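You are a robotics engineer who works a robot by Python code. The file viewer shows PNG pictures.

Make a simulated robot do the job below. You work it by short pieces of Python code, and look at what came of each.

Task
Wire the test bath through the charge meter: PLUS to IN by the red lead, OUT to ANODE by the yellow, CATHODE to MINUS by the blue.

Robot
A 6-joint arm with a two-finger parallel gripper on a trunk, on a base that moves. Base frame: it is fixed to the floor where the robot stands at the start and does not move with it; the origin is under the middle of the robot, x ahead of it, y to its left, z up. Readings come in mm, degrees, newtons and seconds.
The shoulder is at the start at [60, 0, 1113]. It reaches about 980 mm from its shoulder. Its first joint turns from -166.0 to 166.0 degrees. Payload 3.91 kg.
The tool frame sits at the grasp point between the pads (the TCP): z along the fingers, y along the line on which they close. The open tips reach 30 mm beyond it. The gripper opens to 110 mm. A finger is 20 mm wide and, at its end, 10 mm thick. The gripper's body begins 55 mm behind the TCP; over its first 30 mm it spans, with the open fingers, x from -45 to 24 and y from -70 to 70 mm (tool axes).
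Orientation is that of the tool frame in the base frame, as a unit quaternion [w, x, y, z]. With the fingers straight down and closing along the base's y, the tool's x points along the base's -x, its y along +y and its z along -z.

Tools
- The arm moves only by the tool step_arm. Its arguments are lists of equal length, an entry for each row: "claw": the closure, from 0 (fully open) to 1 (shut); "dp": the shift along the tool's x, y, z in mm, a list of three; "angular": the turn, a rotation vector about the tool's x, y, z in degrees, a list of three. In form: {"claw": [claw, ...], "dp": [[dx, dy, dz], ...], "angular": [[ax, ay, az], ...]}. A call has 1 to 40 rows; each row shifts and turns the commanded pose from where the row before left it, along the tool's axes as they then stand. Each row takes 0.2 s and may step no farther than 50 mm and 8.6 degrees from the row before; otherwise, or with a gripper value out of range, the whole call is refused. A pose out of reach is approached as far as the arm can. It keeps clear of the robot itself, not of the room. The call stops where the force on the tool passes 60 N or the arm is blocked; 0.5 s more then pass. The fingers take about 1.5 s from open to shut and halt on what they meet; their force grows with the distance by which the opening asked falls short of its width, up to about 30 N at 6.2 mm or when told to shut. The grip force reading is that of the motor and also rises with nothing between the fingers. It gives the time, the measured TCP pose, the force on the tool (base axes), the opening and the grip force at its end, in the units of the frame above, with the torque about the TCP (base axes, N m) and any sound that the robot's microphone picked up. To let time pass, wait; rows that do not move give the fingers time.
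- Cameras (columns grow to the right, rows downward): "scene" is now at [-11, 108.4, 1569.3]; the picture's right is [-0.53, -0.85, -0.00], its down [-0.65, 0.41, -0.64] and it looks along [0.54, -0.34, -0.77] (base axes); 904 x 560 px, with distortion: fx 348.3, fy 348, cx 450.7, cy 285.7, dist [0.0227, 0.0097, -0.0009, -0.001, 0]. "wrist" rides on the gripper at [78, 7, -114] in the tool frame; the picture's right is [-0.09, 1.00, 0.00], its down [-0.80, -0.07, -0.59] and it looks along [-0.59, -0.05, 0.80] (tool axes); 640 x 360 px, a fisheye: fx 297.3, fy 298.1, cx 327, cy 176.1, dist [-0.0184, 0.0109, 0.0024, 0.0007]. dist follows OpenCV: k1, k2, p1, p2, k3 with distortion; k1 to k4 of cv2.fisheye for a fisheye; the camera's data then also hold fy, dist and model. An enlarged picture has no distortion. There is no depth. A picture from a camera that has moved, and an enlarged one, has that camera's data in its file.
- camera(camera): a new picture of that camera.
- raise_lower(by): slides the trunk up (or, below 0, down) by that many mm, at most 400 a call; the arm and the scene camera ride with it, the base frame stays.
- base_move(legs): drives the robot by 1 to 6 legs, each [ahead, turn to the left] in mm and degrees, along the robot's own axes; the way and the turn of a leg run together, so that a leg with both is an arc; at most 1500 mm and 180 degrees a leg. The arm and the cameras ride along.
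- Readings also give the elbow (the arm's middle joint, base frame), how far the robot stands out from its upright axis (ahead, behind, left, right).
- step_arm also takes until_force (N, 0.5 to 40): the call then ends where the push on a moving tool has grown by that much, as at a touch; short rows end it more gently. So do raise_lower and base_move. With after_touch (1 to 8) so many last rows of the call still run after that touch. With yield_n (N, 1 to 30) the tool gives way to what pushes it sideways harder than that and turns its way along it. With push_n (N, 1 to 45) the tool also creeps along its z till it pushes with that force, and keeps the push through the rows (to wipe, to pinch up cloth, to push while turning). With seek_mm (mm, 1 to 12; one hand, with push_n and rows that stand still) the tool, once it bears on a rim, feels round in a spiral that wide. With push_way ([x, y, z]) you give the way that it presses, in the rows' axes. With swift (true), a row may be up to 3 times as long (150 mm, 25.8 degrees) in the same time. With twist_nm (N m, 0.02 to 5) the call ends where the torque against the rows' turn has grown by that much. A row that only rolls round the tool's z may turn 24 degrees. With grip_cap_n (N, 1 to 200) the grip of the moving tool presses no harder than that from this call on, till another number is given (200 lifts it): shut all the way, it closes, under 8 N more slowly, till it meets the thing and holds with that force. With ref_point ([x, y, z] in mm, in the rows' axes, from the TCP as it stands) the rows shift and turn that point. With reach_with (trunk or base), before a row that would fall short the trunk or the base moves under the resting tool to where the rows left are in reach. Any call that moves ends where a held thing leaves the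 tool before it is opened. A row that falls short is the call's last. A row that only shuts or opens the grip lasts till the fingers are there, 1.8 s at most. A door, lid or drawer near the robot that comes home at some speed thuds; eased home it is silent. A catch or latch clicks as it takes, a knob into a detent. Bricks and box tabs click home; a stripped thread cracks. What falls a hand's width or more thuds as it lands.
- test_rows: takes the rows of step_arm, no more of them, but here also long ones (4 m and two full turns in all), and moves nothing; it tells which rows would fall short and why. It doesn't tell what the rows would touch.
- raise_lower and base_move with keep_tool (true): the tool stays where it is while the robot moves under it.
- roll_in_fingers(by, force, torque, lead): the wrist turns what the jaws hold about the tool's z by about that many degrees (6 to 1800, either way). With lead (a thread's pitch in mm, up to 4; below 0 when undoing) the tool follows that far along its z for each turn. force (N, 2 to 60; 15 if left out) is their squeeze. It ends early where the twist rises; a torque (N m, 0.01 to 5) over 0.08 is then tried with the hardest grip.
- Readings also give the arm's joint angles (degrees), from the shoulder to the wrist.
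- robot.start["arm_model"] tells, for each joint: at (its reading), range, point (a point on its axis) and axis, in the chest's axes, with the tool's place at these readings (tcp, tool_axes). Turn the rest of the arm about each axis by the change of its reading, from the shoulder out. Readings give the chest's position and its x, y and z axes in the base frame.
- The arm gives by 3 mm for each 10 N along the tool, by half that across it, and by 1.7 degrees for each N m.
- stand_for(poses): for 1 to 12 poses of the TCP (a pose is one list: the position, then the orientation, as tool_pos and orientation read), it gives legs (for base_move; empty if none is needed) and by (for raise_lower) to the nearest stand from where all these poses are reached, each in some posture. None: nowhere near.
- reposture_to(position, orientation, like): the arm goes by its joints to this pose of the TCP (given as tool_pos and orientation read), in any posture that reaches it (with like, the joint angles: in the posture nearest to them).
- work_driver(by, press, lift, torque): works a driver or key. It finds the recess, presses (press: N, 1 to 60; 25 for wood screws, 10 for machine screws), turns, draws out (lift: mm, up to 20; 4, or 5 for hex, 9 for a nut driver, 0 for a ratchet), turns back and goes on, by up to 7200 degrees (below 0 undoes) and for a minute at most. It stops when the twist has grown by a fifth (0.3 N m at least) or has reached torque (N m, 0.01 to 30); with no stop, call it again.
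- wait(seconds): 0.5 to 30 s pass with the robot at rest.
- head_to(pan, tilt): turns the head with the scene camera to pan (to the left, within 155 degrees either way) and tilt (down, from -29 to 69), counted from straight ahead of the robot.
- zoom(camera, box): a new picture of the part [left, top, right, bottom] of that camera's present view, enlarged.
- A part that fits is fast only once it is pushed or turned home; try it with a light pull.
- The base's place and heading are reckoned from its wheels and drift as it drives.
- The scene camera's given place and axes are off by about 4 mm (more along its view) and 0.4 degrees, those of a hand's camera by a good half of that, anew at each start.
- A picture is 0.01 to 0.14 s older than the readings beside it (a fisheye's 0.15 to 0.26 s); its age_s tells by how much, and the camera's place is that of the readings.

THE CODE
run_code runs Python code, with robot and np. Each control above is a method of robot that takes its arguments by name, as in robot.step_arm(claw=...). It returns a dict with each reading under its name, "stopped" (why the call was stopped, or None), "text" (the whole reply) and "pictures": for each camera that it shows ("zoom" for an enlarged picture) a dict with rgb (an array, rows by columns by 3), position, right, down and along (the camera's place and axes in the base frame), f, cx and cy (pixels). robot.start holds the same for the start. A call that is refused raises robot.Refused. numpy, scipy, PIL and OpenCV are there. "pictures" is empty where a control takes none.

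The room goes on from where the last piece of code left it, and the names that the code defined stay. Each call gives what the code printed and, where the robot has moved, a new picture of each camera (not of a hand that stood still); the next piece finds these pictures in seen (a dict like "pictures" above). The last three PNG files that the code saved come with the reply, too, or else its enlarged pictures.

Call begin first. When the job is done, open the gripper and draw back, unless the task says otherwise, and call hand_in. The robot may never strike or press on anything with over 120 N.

Request:
begin()

```text
The code runs in /workdir/runs/start0.
time_s: 0.0
tool_pos: [-12.9, -433.0, 1136.6]
orientation: [0.0, 0.0, 1.0, 0.0]
wrist_force: [0.0, 0.1, 0.0]
wrist_torque: [0.0, -0.01, 0.03]
width: 109.9
finger_force: 0.1
joint angles: [99.5, 9.5, 0.0, 111.8, 0.0, 58.7, -99.5]
elbow: [44.6, -97.6, 1500.0]
trunk travel left (down, up): [-538.0, 72.0]
robot x, y, heading: [1.8, -0.9, 0.1]
stands out: [260.0, 260.0, 263.0, 503.0]
chest position: [-1.1, -0.1, 1113.2]
chest axes: [[1.0, 0.0, 0.0001], [0.0, 1.0, 0.0], [-0.0001, 0.0, 1.0]]
head pan, tilt: [-32.3, 50.1]
at 0 s; pictures: scene, wrist
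```

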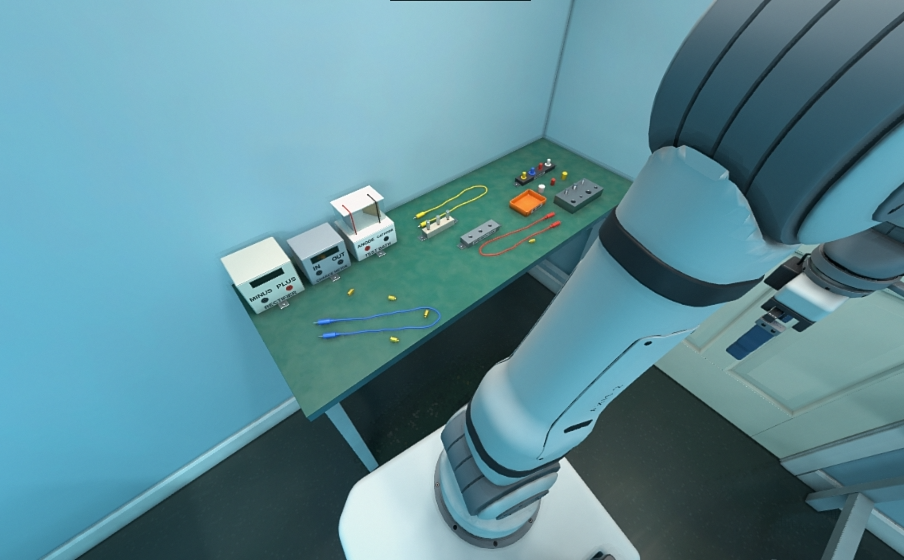

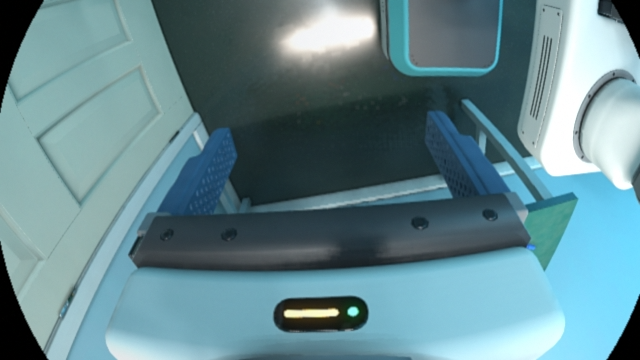

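```python
print(robot.start.keys())
print(robot.start['arm_model'])
for k,v in robot.start['pictures'].items():
    print(k,{a:b for a,b in v.items() if a!='rgb'})
from PIL import Image
r=robot.zoom(camera='scene',box=[210,170,420,330]); Image.fromarray(r['pictures']['zoom']['rgb']).save('z1.png')
print({a:b for a,b in r['pictures']['zoom'].items() if a!='rgb'}, r['pictures']['zoom']['rgb'].shape)
r=robot.zoom(camera='scene',box=[400,140,620,280]); Image.fromarray(r['pictures']['zoom']['rgb']).save('z2.png')
r=robot.zoom(camera='scene',box=[280,260,480,380]); Image.fromarray(r['pictures']['zoom']['rgb']).save('z3.png')
```

```text
dict_keys(['stopped', 'text', 'time_s', 'tool_pos', 'orientation', 'wrist_force', 'wrist_torque', 'width', 'finger_force', 'joint angles', 'elbow', 'trunk travel left (down, up)', 'robot x, y, heading', 'stands out', 'chest position', 'chest axes', 'head pan, tilt', 'pictures', 'arm_model'])
{'at': [99.55, 9.5, 0.0, 111.77, 0.0, 58.73, -99.55], 'range': [[-164.0, 164.0], [-84.0, 118.0], [0.0, 0.0], [2.0, 147.0], [-164.0, 164.0], [-115.0, 115.0], [-172.0, 172.0]], 'point': [[60.1, 0.0, -159.9], [60.1, 0.0, 0.1], [56.8, -19.5, 118.5], [43.0, -101.8, 388.4], [22.9, -221.0, 359.3], [-12.7, -433.1, 228.7], [-12.8, -433.1, 158.7]], 'axis': [[-0.0001, 0.0, -1.0], [0.9861, -0.1659, -0.0001], [0.0, 0.0, 0.0], [0.9861, -0.1659, -0.0001], [-0.1418, -0.8429, -0.519], [0.9862, -0.1658, -0.0001], [-0.0001, -0.0001, -1.0]], 'slides': [False, False, False, False, False, False, False], 'tcp': [-12.8, -433.1, 23.7], 'tool_axes': [[-1.0, 0.0, 0.0001], [0.0, 1.0, -0.0001], [-0.0001, -0.0001, -1.0]]}
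scene {'position': array([ -11. ,  108.4, 1569.3]), 'right': array([-5.346e-01, -8.451e-01, -1.000e-04]), 'down': array([-0.6487,  0.4104, -0.641 ]), 'along': array([ 0.5417, -0.3426, -0.7676]), 'f': 348.3, 'cx': 450.7, 'cy': 285.7, 'fy': 348.0, 'dist': array([ 0.0227,  0.0097, -0.0009, -0.001 ,  0.    ]), 'model': 'radial', 'age_s': 0.039}
wrist {'position': array([ -90. , -425.9, 1250.2]), 'right': array([0.089, 0.996, 0.001]), 'down': array([ 0.8022, -0.0723,  0.5927]), 'along': array([ 0.5904, -0.052 , -0.8054]), 'f': 297.3, 'cx': 327.0, 'cy': 176.1, 'fy': 298.1, 'dist': array([-0.0184,  0.0109,  0.0024,  0.0007]), 'model': 'fisheye', 'age_s': 0.172}
{'position': array([ -11. ,  108.4, 1569.3]), 'right': array([-5.346e-01, -8.451e-01, -1.000e-04]), 'down': array([-0.6487,  0.4104, -0.641 ]), 'along': array([ 0.5417, -0.3426, -0.7676]), 'f': 1230.2, 'cx': 924.6, 'cy': 407.5, 'age_s': 0.039} (564, 904, 3)
at 0 s; pictures: z1.png, z2.png, z3.png
```

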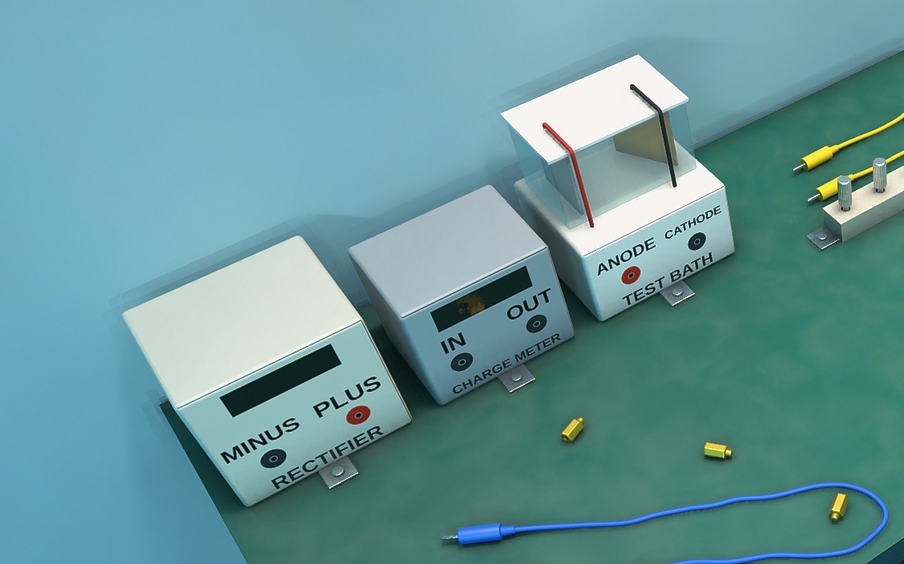

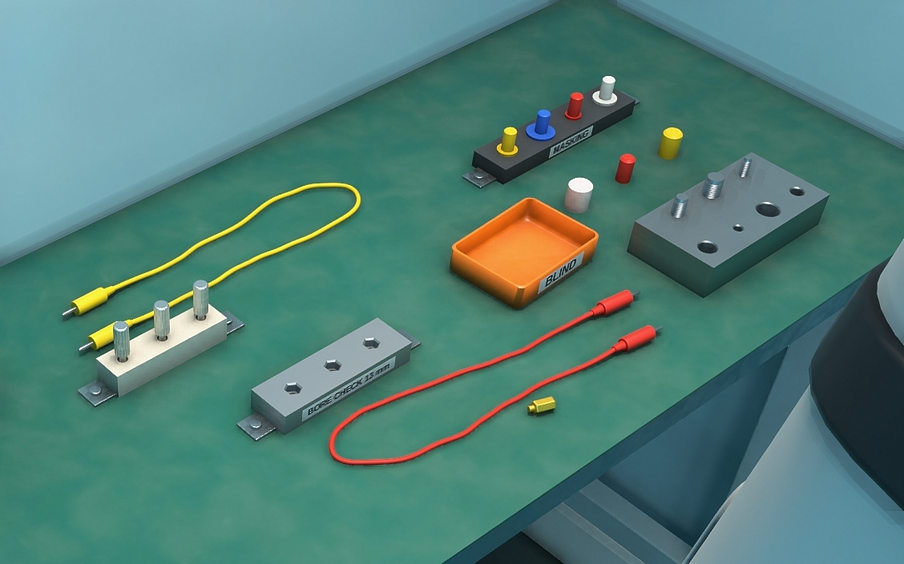

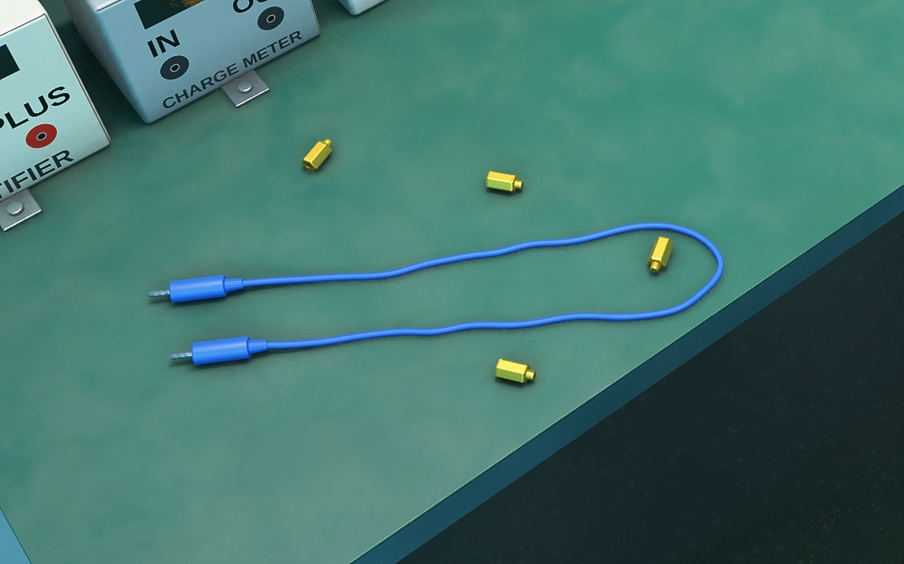

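```python
import cv2, numpy as np
from scipy.spatial.transform import Rotation as Rot
from PIL import Image
np.set_printoptions(precision=2,suppress=True)
def ray(p,uv):
    uv=np.array(uv,float).reshape(1,1,2)
    K=np.array([[p['f'],0,p['cx']],[0,p.get('fy',p['f']),p['cy']],[0,0,1]])
    m=p.get('model')
    if m=='fisheye': n=cv2.fisheye.undistortPoints(uv,K,np.array(p['dist'],float))[0,0]
    elif m=='radial': n=cv2.undistortPoints(uv,K,np.array(p['dist'],float))[0,0]
    else: n=np.array([(uv[0,0,0]-K[0,2])/K[0,0],(uv[0,0,1]-K[1,2])/K[1,1]])
    d=n[0]*np.array(p['right'])+n[1]*np.array(p['down'])+np.array(p['along'])
    return np.array(p['position'],float),d/np.linalg.norm(d)
def onz(p,uv,z):
    o,d=ray(p,uv); return o+d*(z-o[2])/d[2]
def onplane(p,uv,P0,n):
    o,d=ray(p,uv); n=np.array(n,float); return o+d*((np.array(P0)-o)@n)/(d@n)
def proj(p,X):
    X=np.array(X,float).reshape(-1,3)-p['position']
    c=np.stack([X@p['right'],X@p['down'],X@p['along']],1)
    K=np.array([[p['f'],0,p['cx']],[0,p.get('fy',p['f']),p['cy']],[0,0,1]])
    m=p.get('model')
    if m=='fisheye': return cv2.fisheye.projectPoints(c.reshape(-1,1,3),np.zeros(3),np.zeros(3),K,np.array(p['dist'],float))[0].reshape(-1,2)
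    if m=='radial': return cv2.projectPoints(c,np.zeros(3),np.zeros(3),K,np.array(p['dist'],float))[0].reshape(-1,2)
    return np.stack([c[:,0]/c[:,2]*K[0,0]+K[0,2],c[:,1]/c[:,2]*K[1,1]+K[1,2]],1)
def tri(obs):
    A=np.zeros((3,3));b=np.zeros(3);L=[]
    for p,uv in obs:
        o,d=ray(p,uv);M=np.eye(3)-np.outer(d,d);A+=M;b+=M@o;L.append((o,M))
    X=np.linalg.solve(A,b)
    return X,[round(float(np.linalg.norm(M@(X-o))),2) for o,M in L]
def save(p,n): Image.fromarray(p['rgb']).save(n)
def zoom(cam,box,n=None):
    p=robot.zoom(camera=cam,box=[int(b) for b in box])['pictures']['zoom']
    if n: save(p,n)
    return p
S0=robot.start['pictures']['scene']
Z0a=zoom('scene',[210,170,420,330]);Z0b=zoom('scene',[400,140,620,280]);Z0c=zoom('scene',[280,260,480,380])
for z in (700,750,800,850):
    print(z,[onz(S0,uv,z) for uv in [(308,417),(630,181),(545,138),(233,287),(257,314),(303,291),(358,262),(397,242)]])
r=robot.head_to(pan=0,tilt=50)
print(r['text'])
```

```text
700 [array([434.01, 241.58, 700.  ]), array([  685.41, -1243.08,   700.  ]), array([ 1161.81, -1190.13,   700.  ]), array([970.24, 312.77, 700.  ]), array([820.49, 274.07, 700.  ]), array([835.75, 130.84, 700.  ]), array([862.58, -67.05, 700.  ]), array([ 881.16, -225.51,  700.  ])]
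750 [array([408.41, 233.92, 750.  ]), array([  645.35, -1165.34,   750.  ]), array([ 1094.36, -1115.44,   750.  ]), array([913.8 , 301.01, 750.  ]), array([772.66, 264.54, 750.  ]), array([787.05, 129.55, 750.  ]), array([812.33, -56.96, 750.  ]), array([ 829.85, -206.3 ,  750.  ])]
800 [array([382.81, 226.26, 800.  ]), array([  605.3 , -1087.61,   800.  ]), array([ 1026.9 , -1040.75,   800.  ]), array([857.36, 289.26, 800.  ]), array([724.84, 255.01, 800.  ]), array([738.35, 128.26, 800.  ]), array([762.09, -46.87, 800.  ]), array([ 778.53, -187.1 ,  800.  ])]
850 [array([357.22, 218.6 , 850.  ]), array([  565.24, -1009.88,   850.  ]), array([ 959.44, -966.06,  850.  ]), array([800.92, 277.5 , 850.  ]), array([677.01, 245.49, 850.  ]), array([689.64, 126.97, 850.  ]), array([711.84, -36.77, 850.  ]), array([ 727.22, -167.89,  850.  ])]
time_s: 1.4
tool_pos: [-12.9, -433.0, 1136.7]
orientation: [0.0, 0.0, 1.0, 0.0]
wrist_force: [-0.1, -0.4, 0.4]
wrist_torque: [-0.03, 0.02, 0.03]
width: 109.9
finger_force: 0.1
joint angles: [99.5, 9.5, 0.0, 111.8, 0.0, 58.7, -99.5]
elbow: [44.6, -97.6, 1500.0]
trunk travel left (down, up): [-538.0, 72.0]
robot x, y, heading: [1.8, -0.9, 0.1]
stands out: [260.0, 260.0, 263.0, 503.0]
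chest position: [-1.1, -0.1, 1113.2]
chest axes: [[1.0, 0.0, 0.0001], [0.0, 1.0, 0.0], [-0.0001, 0.0, 1.0]]
head pan, tilt: [0.0, 49.9]
at 1 s; pictures: scene, wrist, 005_zoom.png, 006_zoom.png, 007_zoom.png
```

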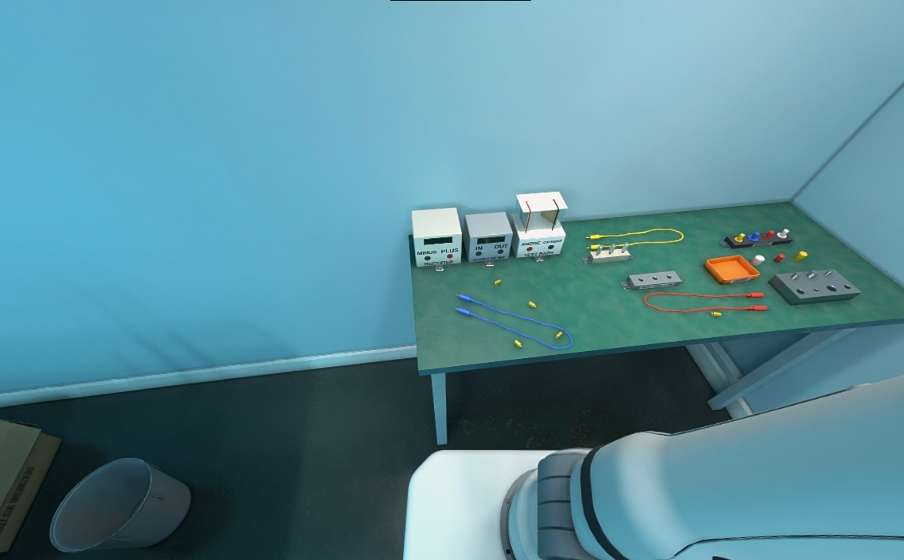

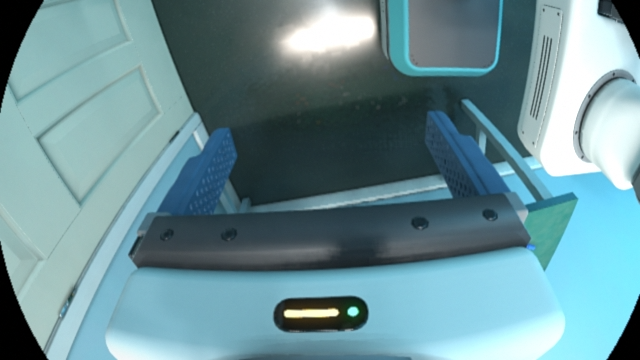

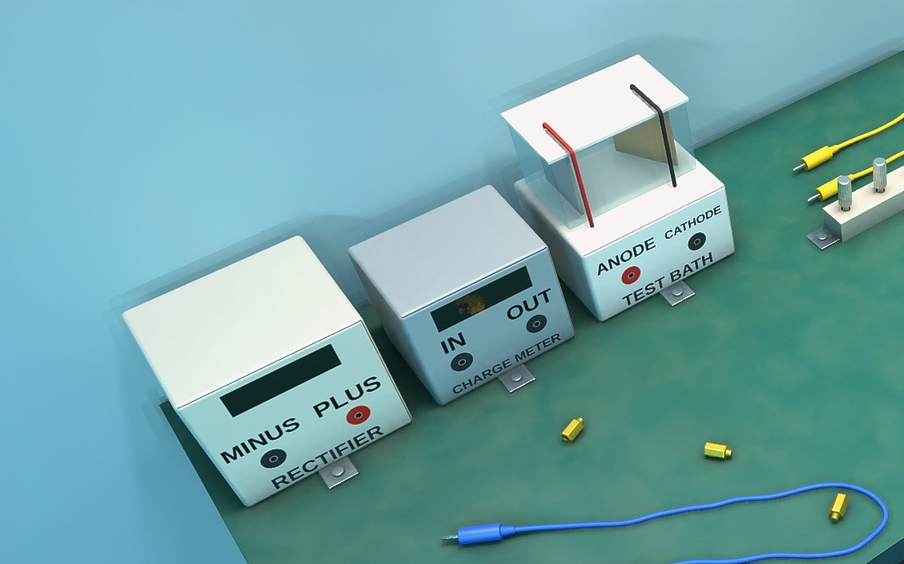

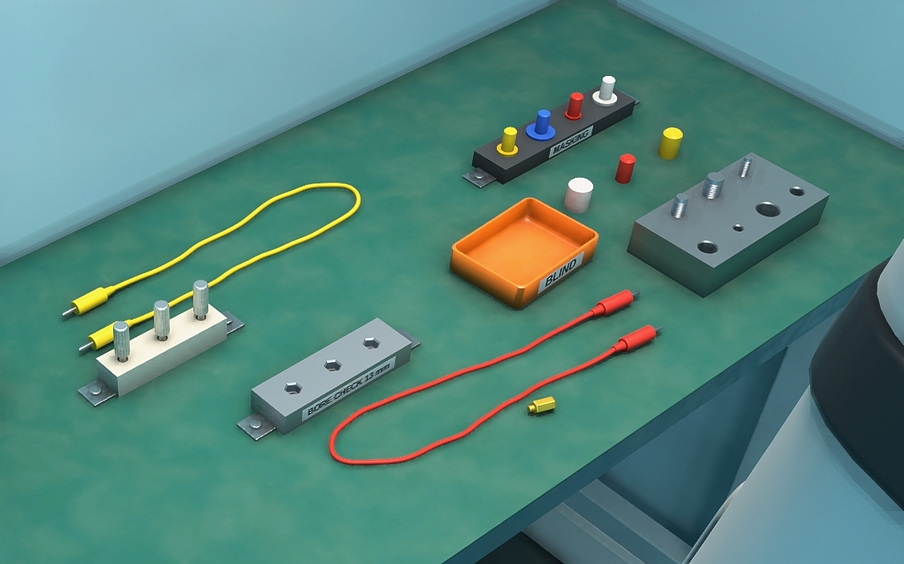

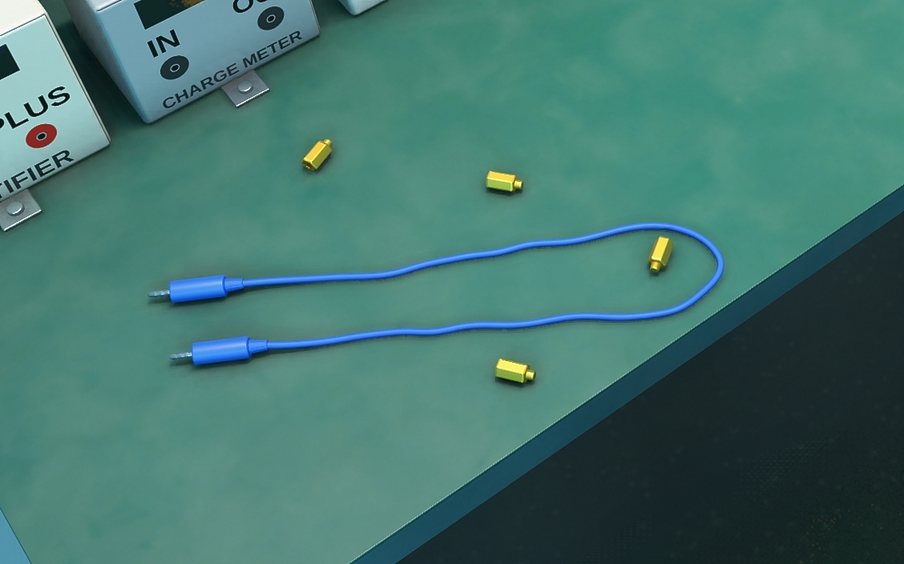

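```python
S1=seen['scene']
print({a:b for a,b in S1.items() if a!='rgb'})
Z1a=zoom('scene',[400,180,580,292],'z1.png');Z1c=zoom('scene',[430,262,600,368])
Z1y=zoom('scene',[560,200,720,300]);Z1r=zoom('scene',[630,250,790,350])
r=robot.raise_lower(by=-280); print(r['text'])
r=robot.head_to(pan=-10,tilt=35)
S2=r['pictures']['scene'] if r['pictures'] else robot.camera(camera='scene')['pictures']['scene']
c=proj(S2,[[800,30,790]])[0];print(c)
Z2a=zoom('scene',[c[0]-125,c[1]-85,c[0]+125,c[1]+70],'z2.png')
```

```text
{'position': array([   1.3,  150. , 1569.7]), 'right': array([ 0., -1.,  0.]), 'down': array([-0.77, -0.  , -0.64]), 'along': array([ 0.64,  0.  , -0.77]), 'f': 348.3, 'cx': 450.7, 'cy': 285.7, 'fy': 348.0, 'dist': array([ 0.02,  0.01, -0.  , -0.  ,  0.  ]), 'model': 'radial', 'age_s': 0.022}
time_s: 5.3
tool_pos: [-13.5, -434.1, 856.5]
orientation: [0.0, 0.0, 1.0, 0.0]
wrist_force: [-0.1, 1.1, 0.5]
wrist_torque: [-0.01, 0.01, 0.02]
width: 109.9
finger_force: 0.2
joint angles: [99.6, 9.5, 0.0, 111.7, 0.0, 58.8, -99.6]
elbow: [43.0, -100.4, 1221.9]
trunk travel left (down, up): [-258.0, 352.0]
robot x, y, heading: [1.8, -0.9, 0.1]
stands out: [260.0, 260.0, 263.0, 503.0]
chest position: [-0.2, -0.6, 834.0]
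chest axes: [[1.0, 0.0, 0.0001], [0.0, 1.0, 0.0], [-0.0001, 0.0, 1.0]]
head pan, tilt: [0.0, 49.9]
[437.83 275.52]
at 7 s; pictures: scene, wrist, z1.png, z2.png
```

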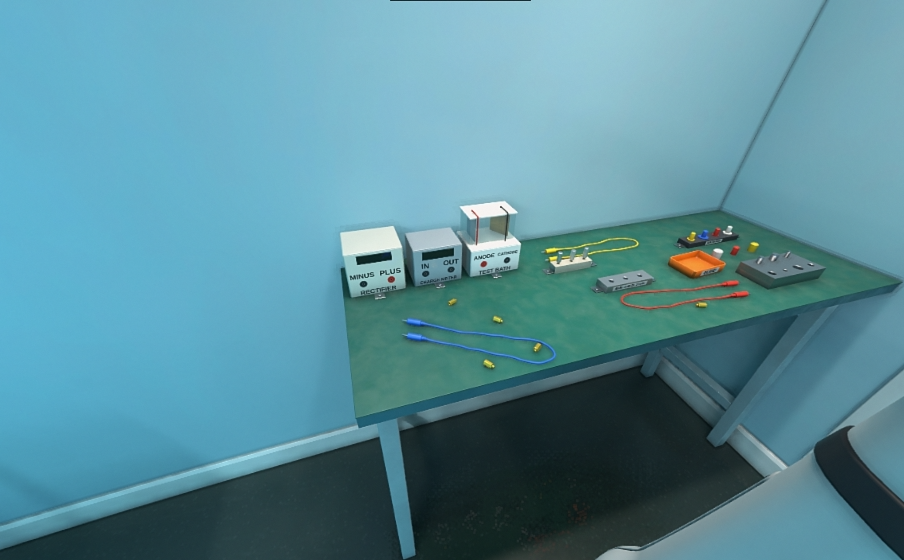

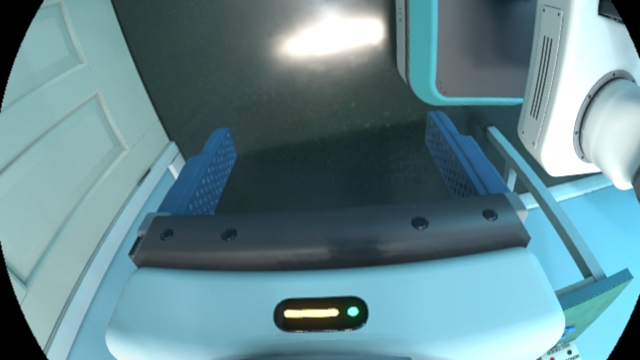

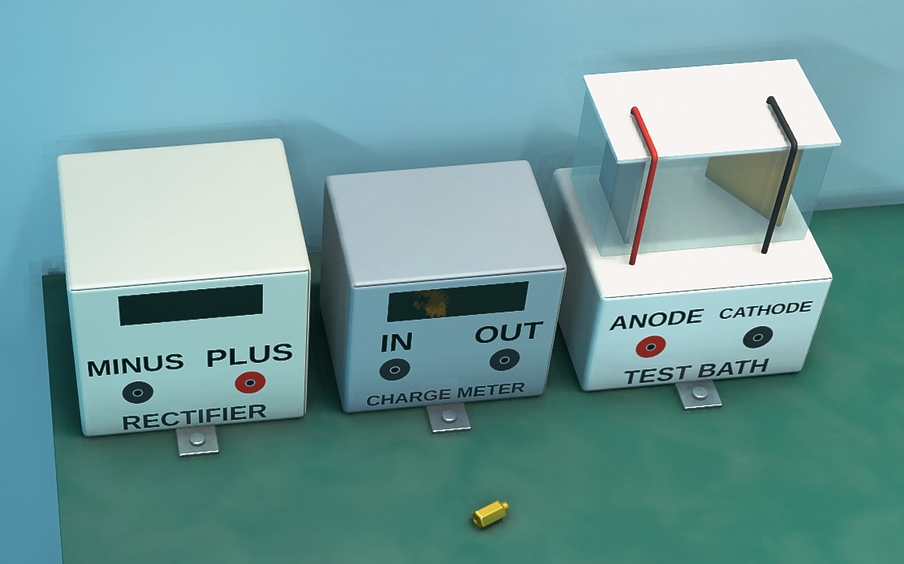

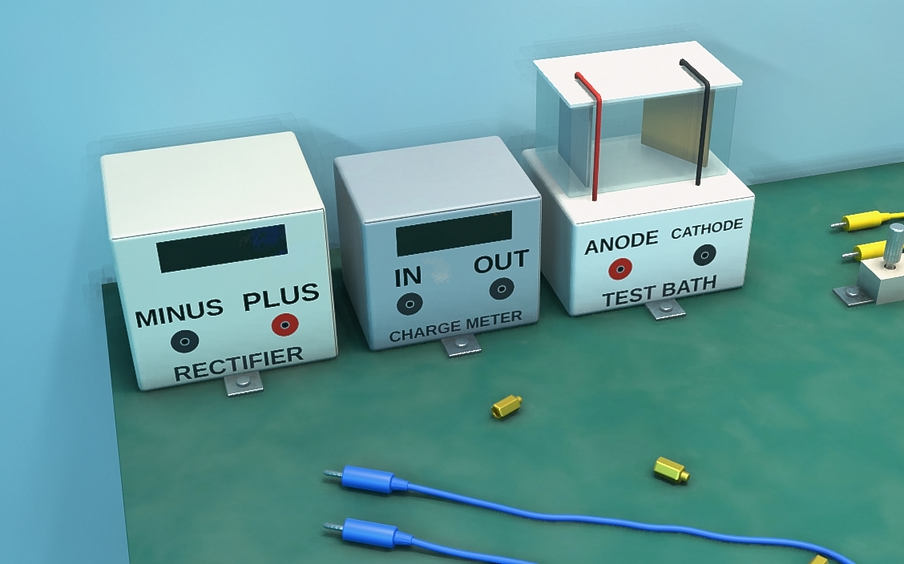

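```python
names=['MINUS','PLUS','IN','OUT','ANODE','CATHODE']
a0=[(273,459),(358,415),(461.5,362),(536,323.5),(631,275),(696.5,241.5)]
a1=[(138,392),(250,382.5),(394.5,369.5),(505,360),(651,347),(758,337.5)]
a2=[(184.5,341.5),(285,324.5),(409.5,304),(501.5,288.5),(620.5,269),(705,255)]
SK={}
for n,u0,u1,u2 in zip(names,a0,a1,a2):
    X,e=tri([(Z0a,u0),(Z1a,u1),(Z2a,u2)]);SK[n]=X;print(n,X,e)
print('tabs')
for u0,u1,u2 in [((338,471),(197,439),(243,382)),((517,377),(449.5,416),(462,343.5)),((678,292),(699.5,393),(666.5,308))]:
    print(tri([(Z0a,u0),(Z1a,u1),(Z2a,u2)]))
print('brass',tri([(Z0a,(573,430)),(Z1a,(490,515)),(Z2a,(507,407))]))
print('corner',tri([(S0,(308,417)),(S1,(419,371)),(S2,(357,418))]))
print('backl',tri([(Z0a,(161,404)),(Z1a,(43,276)),(Z2a,(102,284))]))
print('backr',tri([(S0,(545,138)),(S1,(791,201)),(S2,(720,209))]))
print('bath top',tri([(Z0a,(548,163)),(Z1a,(617,162)),(Z2a,(570,106))]),tri([(Z0a,(688,98)),(Z1a,(841,143)),(Z2a,(743,80))]))
print('rect top',tri([(Z0a,(177,408)),(Z1a,(69,290)),(Z2a,(111,238))]),tri([(Z0a,(363,319)),(Z1a,(309,269)),(Z2a,(325,207))]))
```

```text
MINUS [725.83 220.12 835.54] [1.15, 1.27, 0.27]
PLUS [733.68 154.05 836.07] [1.08, 0.9, 0.25]
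IN [745.13  68.28 835.51] [1.06, 0.92, 0.24]
OUT [752.75   2.25 836.22] [1.32, 1.16, 0.29]
ANODE [764.58 -86.96 835.6 ] [1.15, 0.85, 0.34]
CATHODE [ 772.18 -152.49  836.15] [1.41, 0.86, 0.59]
tabs
(array([720.24, 185.83, 801.73]), [0.78, 0.86, 0.22])
(array([738.4 ,  33.21, 802.58]), [0.99, 0.83, 0.26])
(array([ 759.2 , -122.25,  801.37]), [0.85, 0.43, 0.47])
brass (array([658.03,  15.67, 804.69]), [1.12, 0.75, 0.39])
corner (array([383.09, 226.25, 798.8 ]), [0.34, 0.27, 0.08])
backl (array([866.77, 289.61, 801.  ]), [0.39, 0.77, 0.64])
backr (array([ 1021.6 , -1028.66,   808.23]), [4.54, 2.86, 1.71])
bath top (array([790.5 , -51.55, 953.53]), [1.09, 0.69, 0.4]) (array([ 801.4 , -177.77,  958.48]), [1.28, 0.82, 0.46])
rect top (array([721.07, 252.63, 920.2 ]), [0.47, 0.46, 0.1]) (array([738.43, 120.36, 919.85]), [0.35, 0.13, 0.27])
at 7 s; pictures: none, as the robot has not moved
```

```python
r=robot.raise_lower(by=330)
r=robot.head_to(pan=-25,tilt=48)
S3=robot.camera(camera='scene')['pictures']['scene']
def ortho(pics,x0,x1,y0,y1,z,s=1.0,grid=100):
    # image: up = +x, right = -y
    H=int((x1-x0)*s);W=int((y1-y0)*s)
    xs=x1-(np.arange(H)+.5)/s; ys=y1-(np.arange(W)+.5)/s
    X,Y=np.meshgrid(xs,ys,indexing='ij');P=np.stack([X,Y,np.full_like(X,z)],-1).reshape(-1,3)
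    out=np.zeros((H,W,3),np.uint8)
    for p in pics:
        uv=proj(p,P).reshape(H,W,2).astype(np.float32)
        h,w=p['rgb'].shape[:2]
        m=(uv[...,0]>=0)&(uv[...,0]<w-1)&(uv[...,1]>=0)&(uv[...,1]<h-1)&(((P-p['position'])@p['along']).reshape(H,W)>0)
        im=cv2.remap(p['rgb'],uv[...,0],uv[...,1],cv2.INTER_LINEAR);out[m]=im[m]
    if grid:
        ov=out.copy()
        for x in range(int(np.ceil(x0/grid)*grid),int(x1),grid):
            v=int((x1-x)*s);cv2.line(ov,(0,v),(W,v),(255,255,255),1);cv2.putText(out,str(x),(2,v-2),0,0.4,(255,255,255),1);cv2.putText(ov,str(x),(2,v-2),0,0.4,(255,255,255),1)
        for y in range(int(np.ceil(y0/grid)*grid),int(y1),grid):
            u=int((y1-y)*s);cv2.line(ov,(u,0),(u,H),(255,255,255),1);cv2.putText(out,str(y),(u+2,H-4),0,0.4,(255,255,255),1);cv2.putText(ov,str(y),(u+2,H-4),0,0.4,(255,255,255),1)
        out=cv2.addWeighted(out,0.75,ov,0.25,0)
    return out
def zoom_at(cam,P,half,n=None,base=None):
    b=base or robot.camera(camera=cam)['pictures'][cam]
    c=proj(b,[P])[0];h,w=b['rgb'].shape[:2];hv=half*h/w
    l=min(max(c[0]-half,0),w-2*half);t=min(max(c[1]-hv,0),h-2*hv)
    return zoom(cam,[l,t,l+2*half,t+2*hv],n)
M0=[S3]+[zoom_at('scene',P,110,base=S3) for P in [(800,-800,800),(600,-800,800),(800,-400,800),(600,-450,800),(750,50,800),(520,-100,800),(520,120,800)]]
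Image.fromarray(ortho(M0,350,1000,-400,320,803,1.4)).save('m1.png')
Image.fromarray(ortho(M0,350,1050,-950,-200,803,1.4)).save('m2.png')
```

```text
at 12 s; pictures: scene, wrist, m1.png, m2.png
```

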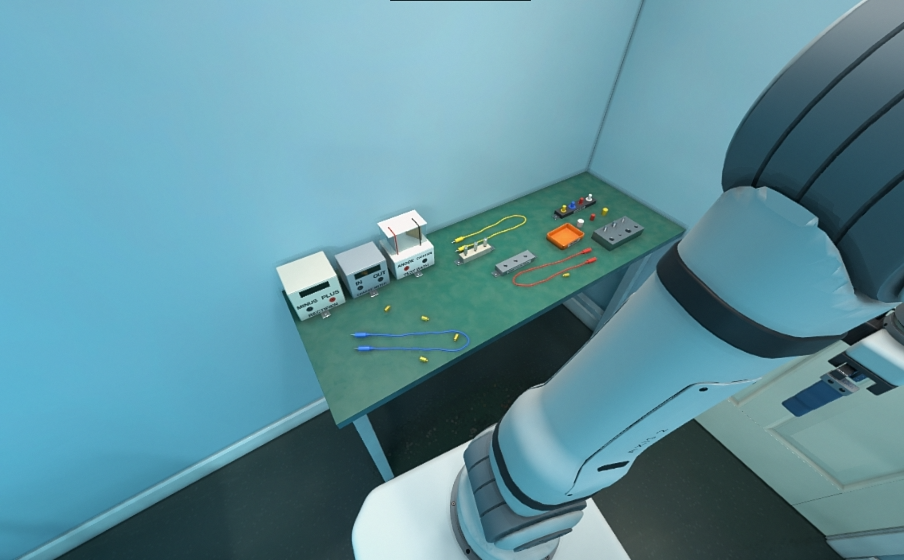

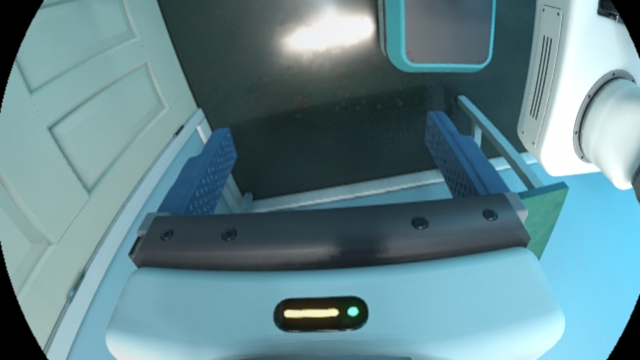

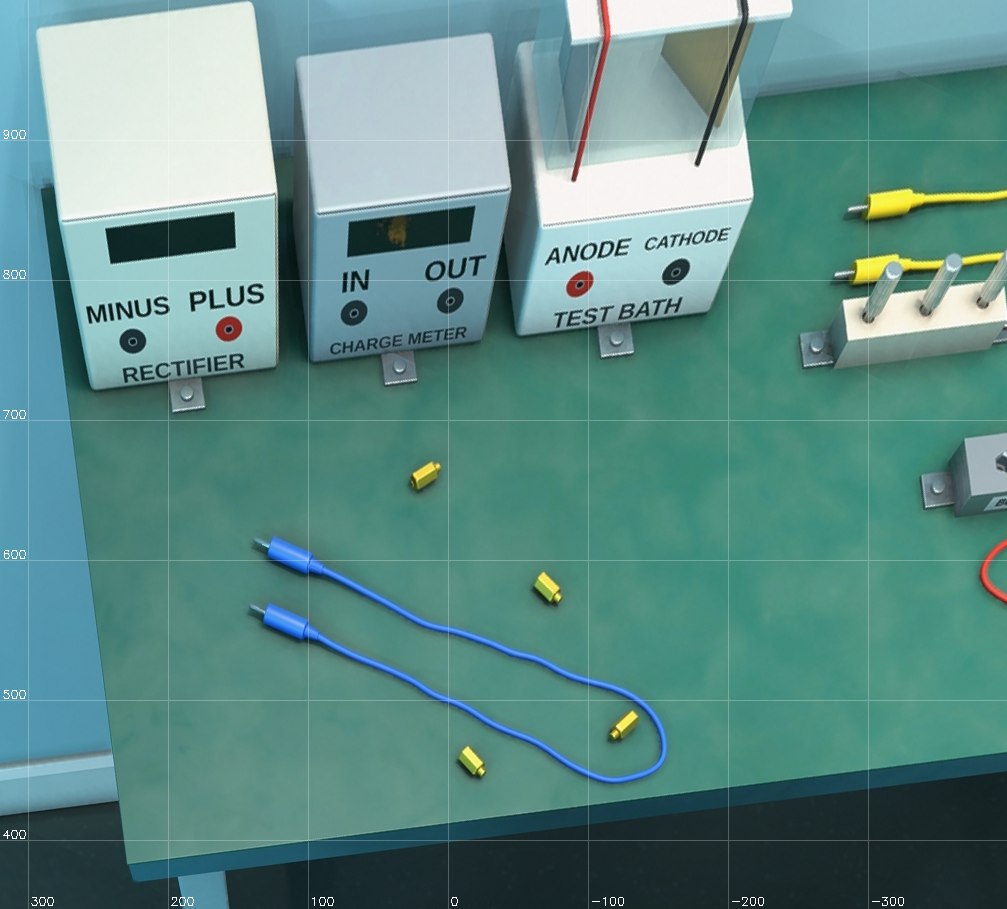

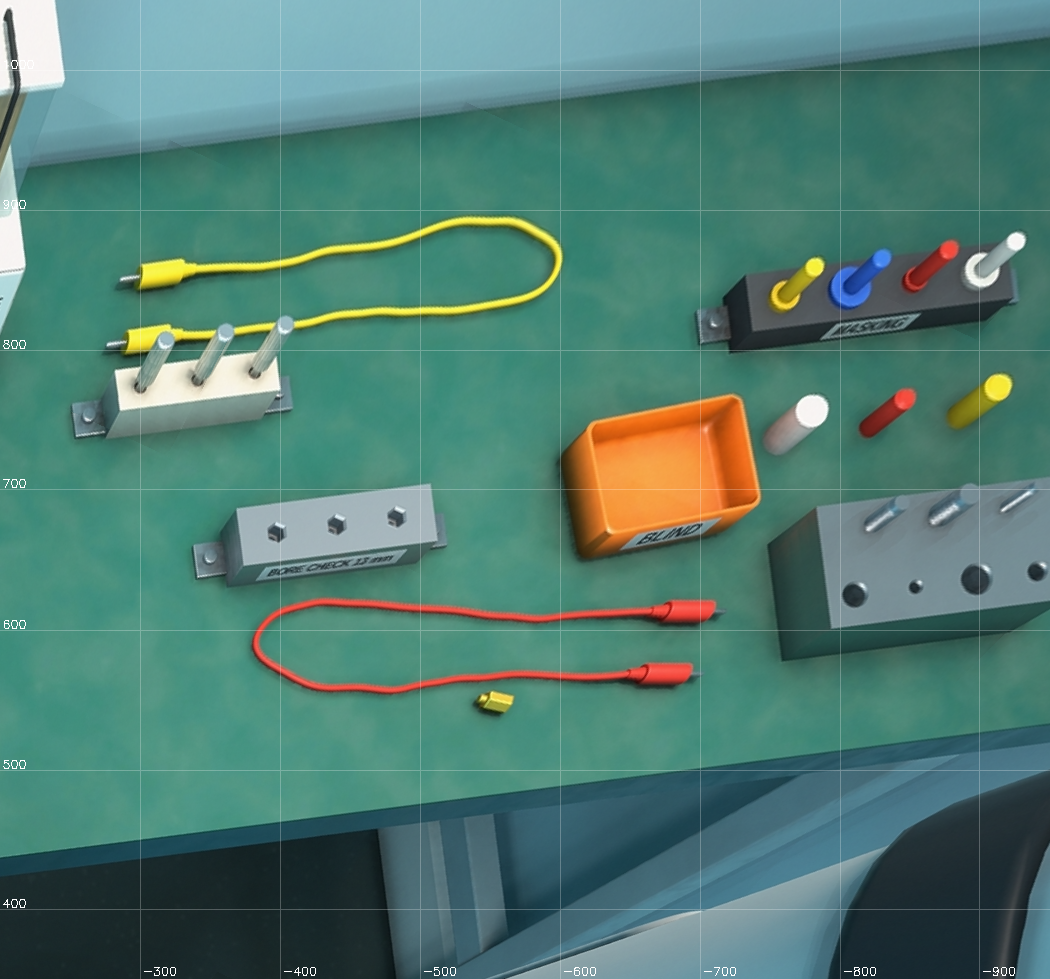

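```python
ims=[]
for pan in (-100,-150,110):
    robot.head_to(pan=pan,tilt=45); p=robot.camera(camera='scene')['pictures']['scene']; save(p,f'l{pan}.png')
r=robot.head_to(pan=-20,tilt=48)
def Rtool(yaw,tilt):
    # plug direction has heading yaw; fingers lean by tilt from straight down toward that heading
    return (Rot.from_euler('z',yaw,degrees=True)*Rot.from_euler('y',-tilt,degrees=True)*Rot.from_quat([0,1,0,0])).as_matrix()
def q_of(R):
    x,y,z,w=Rot.from_matrix(R).as_quat();return [float(w),float(x),float(y),float(z)]
def R_of(q): return Rot.from_quat([q[1],q[2],q[3],q[0]]).as_matrix()
print(Rtool(0,30))
def pose(P,yaw,tilt,off=24):
    R=Rtool(yaw,tilt);return [float(a) for a in np.array(P)-off*R[:,2]]+q_of(R)
poses=[pose((613,-690,807),-90,28),pose((854,-315,807),97,28),pose((706,217,835),7,28),pose((752,-155,835),7,28),pose((556,115,807),65,28)]
print(robot.stand_for(poses=poses)['text'])
```

```text
[[-0.87  0.    0.5 ]
 [ 0.    1.    0.  ]
 [-0.5   0.   -0.87]]
legs: [[0.0, -45.0], [318.2, 0.0], [0.0, 45.0]]
by: -100.0
at 22 s; pictures: scene, wrist, l-100.png, l-150.png, l110.png
```

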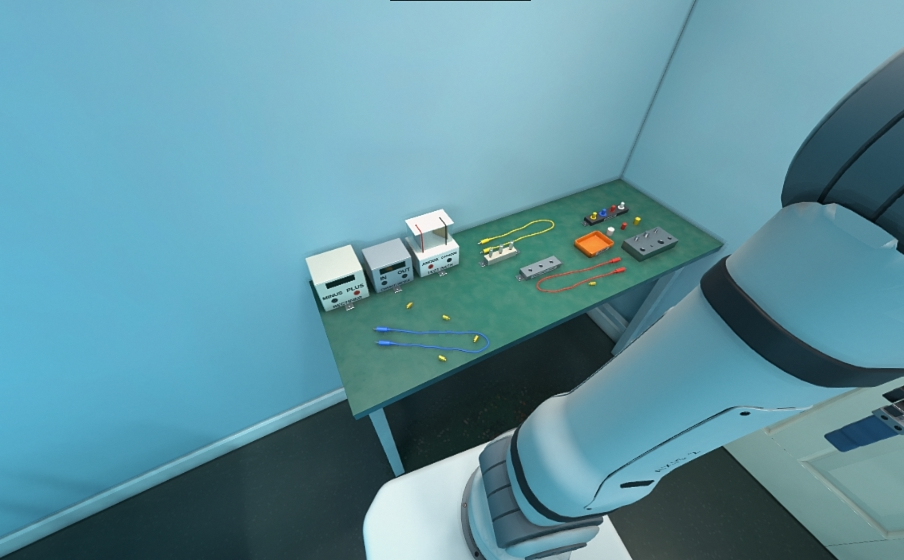

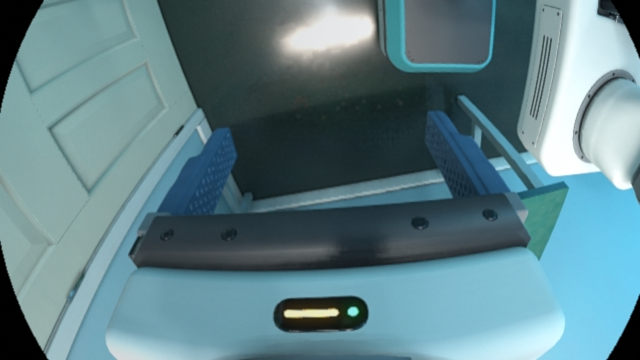

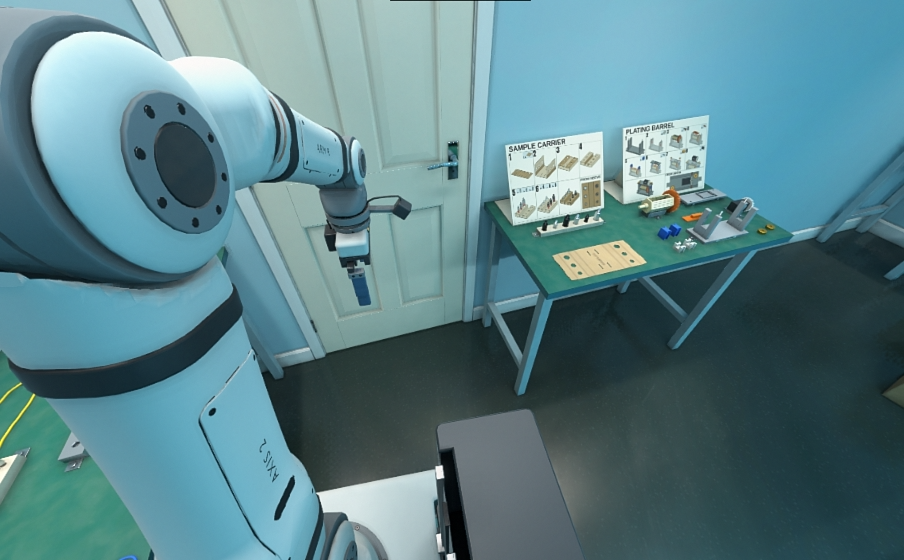

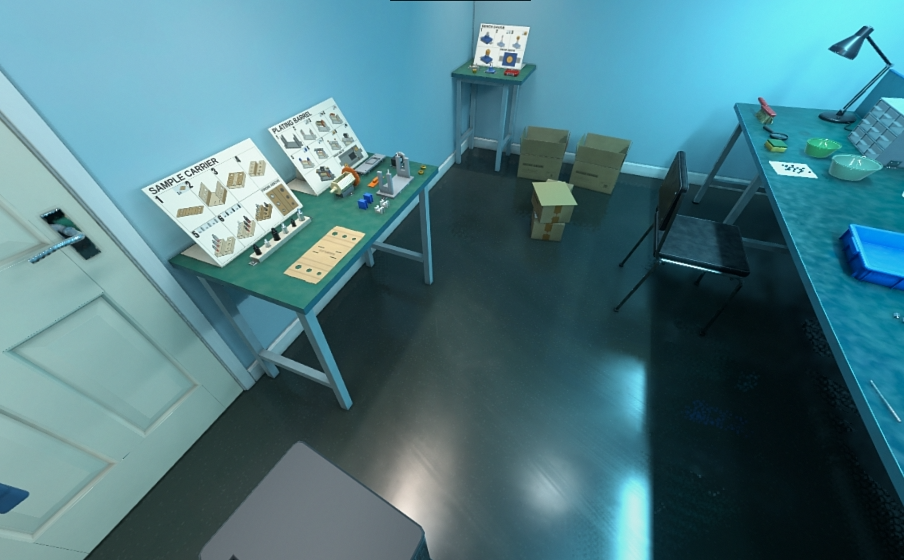

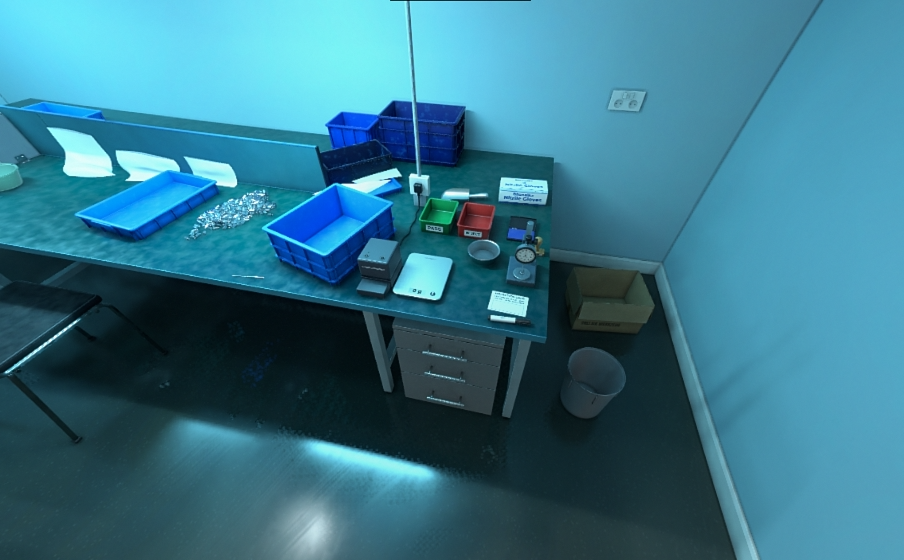

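```python
from scipy.spatial.transform import Slerp
ST={'claw':0.0}
def upd(r):
    ST['r']=r;ST['P']=np.array(r['tool_pos'],float);ST['R']=R_of(r['orientation']);return r
upd(robot.wait(seconds=0.5))
def rows_for(way,step=25,astep=5,P=None,R=None):
    P=ST['P'].copy() if P is None else P;R=ST['R'].copy() if R is None else R
    dp=[];an=[]
    for Pt,Rt in way:
        Pt=np.array(Pt,float);rv=Rot.from_matrix(R.T@Rt).as_rotvec()
        n=max(1,int(np.ceil(max(np.linalg.norm(Pt-P)/step,np.degrees(np.linalg.norm(rv))/astep)-1e-6)))
        d=(Pt-P)/n;dR=Rot.from_rotvec(rv/n).as_matrix()
        for i in range(n):
            dp.append([float(a) for a in R.T@d]);an.append([float(a) for a in np.degrees(rv/n)]);R=R@dR
        P=Pt
    return dp,an
def brief(r):
    ex=[l for l in r['text'].split('\n') if not any(l.startswith(k) for k in ('time_s','tool_pos','orientation','wrist_','width','finger_f','joint a','elbow','trunk tr','robot x','stands','chest','head pan'))]
    print('t',r['time_s'],'P',r['tool_pos'],'F',r['wrist_force'],'T',r['wrist_torque'],'w',r['width'],'g',r['finger_force'],'j',r['joint angles'],'stop',r['stopped'],ex)
def test(way,P=None,R=None,step=50,astep=8):
    dp,an=rows_for(way,step,astep,P,R)
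    if len(dp)>40: dp,an=rows_for(way,400,60,P,R)
    return robot.test_rows(claw=[ST['claw']]*len(dp),dp=dp,angular=an)['text']
def go(way,step=25,astep=5,claw=None,quiet=False,**kw):
    if claw is not None: ST['claw']=claw
    dp,an=rows_for(way,step,astep)
    for i in range(0,len(dp),40):
        r=upd(robot.step_arm(claw=[ST['claw']]*len(dp[i:i+40]),dp=dp[i:i+40],angular=an[i:i+40],**kw))
        if r['stopped']: break
    if not quiet or r['stopped']: brief(r)
    return r
def grip(c,n=2,**kw):
    ST['claw']=c
    r=upd(robot.step_arm(claw=[c]*n,dp=[[0,0,0]]*n,angular=[[0,0,0]]*n,**kw));brief(r);return r
way=[((220,-380,1220),Rtool(0,0)),((380,-220,1250),Rtool(0,10)),((480,-30,1250),Rtool(0,20))]
print(test(way))
r=go(way,step=35)
print(r['text'])
```

```text
every row is in reach
t 27.4 P [481.7, -30.7, 1249.2] F [0.2, 0.2, 0.2] T [0.02, -0.03, 0.02] w 109.9 g 0.1 j [5.0, -5.1, 0.0, 120.2, 2.3, 45.2, -6.2] stop None ["joints allow a turn about the tool's z of: [180.0, -160.0]"]
time_s: 27.4
tool_pos: [481.7, -30.7, 1249.2]
orientation: [0.173, 0.002, 0.985, 0.0]
wrist_force: [0.2, 0.2, 0.2]
wrist_torque: [0.02, -0.03, 0.02]
width: 109.9
finger_force: 0.1
joint angles: [5.0, -5.1, 0.0, 120.2, 2.3, 45.2, -6.2]
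elbow: [63.8, -0.8, 1565.0]
joints allow a turn about the tool's z of: [180.0, -160.0]
trunk travel left (down, up): [-588.0, 22.0]
robot x, y, heading: [1.8, -0.9, 0.1]
stands out: [503.0, 260.0, 263.0, 263.0]
chest position: [-0.2, -0.7, 1163.1]
chest axes: [[1.0, 0.0, 0.0003], [0.0, 1.0, 0.0002], [-0.0003, -0.0002, 1.0]]
head pan, tilt: [-19.9, 48.0]
at 27 s; pictures: scene, wrist
```

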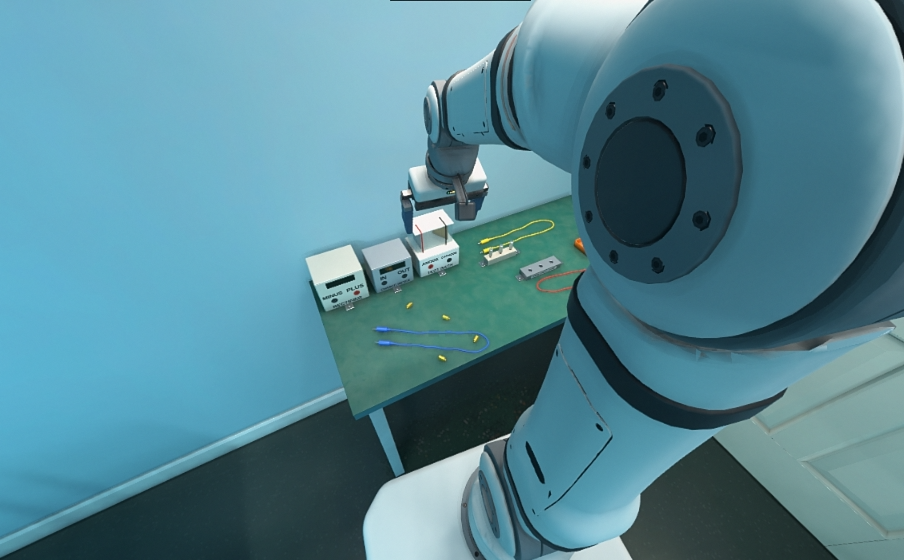

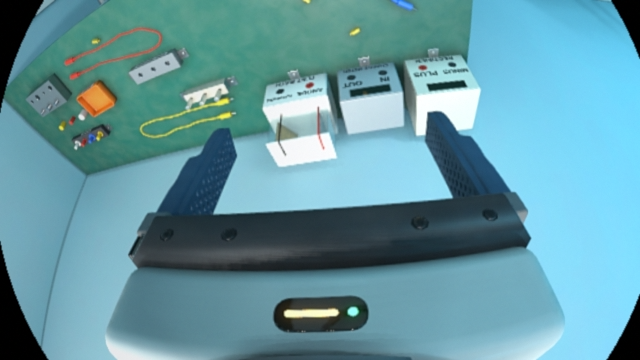

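```python
r=upd(robot.base_move(legs=[[0,-83],[270,0],[0,90],[70,0]]));print(r['text'])
r=upd(robot.head_to(pan=0,tilt=50))
for nm,(P,yaw) in dict(red=((613,-690,807),-90),yel=((854,-315,807),97),minus=((706,217,835),7),cath=((752,-155,835),7),blue=((556,115,807),65)).items():
    R=Rtool(yaw,28);print(nm,test([(np.array(P)-24*R[:,2],R)]))
```

```text
time_s: 38.3
tool_pos: [584.1, -237.6, 1249.7]
orientation: [0.175, -0.057, 0.983, 0.011]
wrist_force: [-0.8, -0.5, 0.3]
wrist_torque: [0.04, -0.03, 0.0]
width: 109.9
finger_force: 0.0
joint angles: [5.2, -5.3, 0.0, 120.5, 2.6, 44.7, -6.6]
elbow: [162.8, -254.5, 1562.5]
trunk travel left (down, up): [-589.0, 21.0]
robot x, y, heading: [106.8, -261.9, 6.5]
stands out: [502.0, 260.0, 263.0, 263.0]
chest position: [104.1, -261.7, 1162.9]
chest axes: [[0.9933, 0.1153, 0.0004], [-0.1153, 0.9933, 0.0], [-0.0004, 0.0, 1.0]]
head pan, tilt: [-19.9, 48.0]
red every row is in reach
yel every row is in reach
minus every row is in reach
cath would fall short: row 7 (row 7: the arm can't take that pose from this posture; short by 39.0 mm and 1.0 degrees; another posture of the arm reaches the last pose; with reach_with the robot looks for a place from which the rows are in reach)
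blue every row is in reach
at 39 s; pictures: scene, wrist
```

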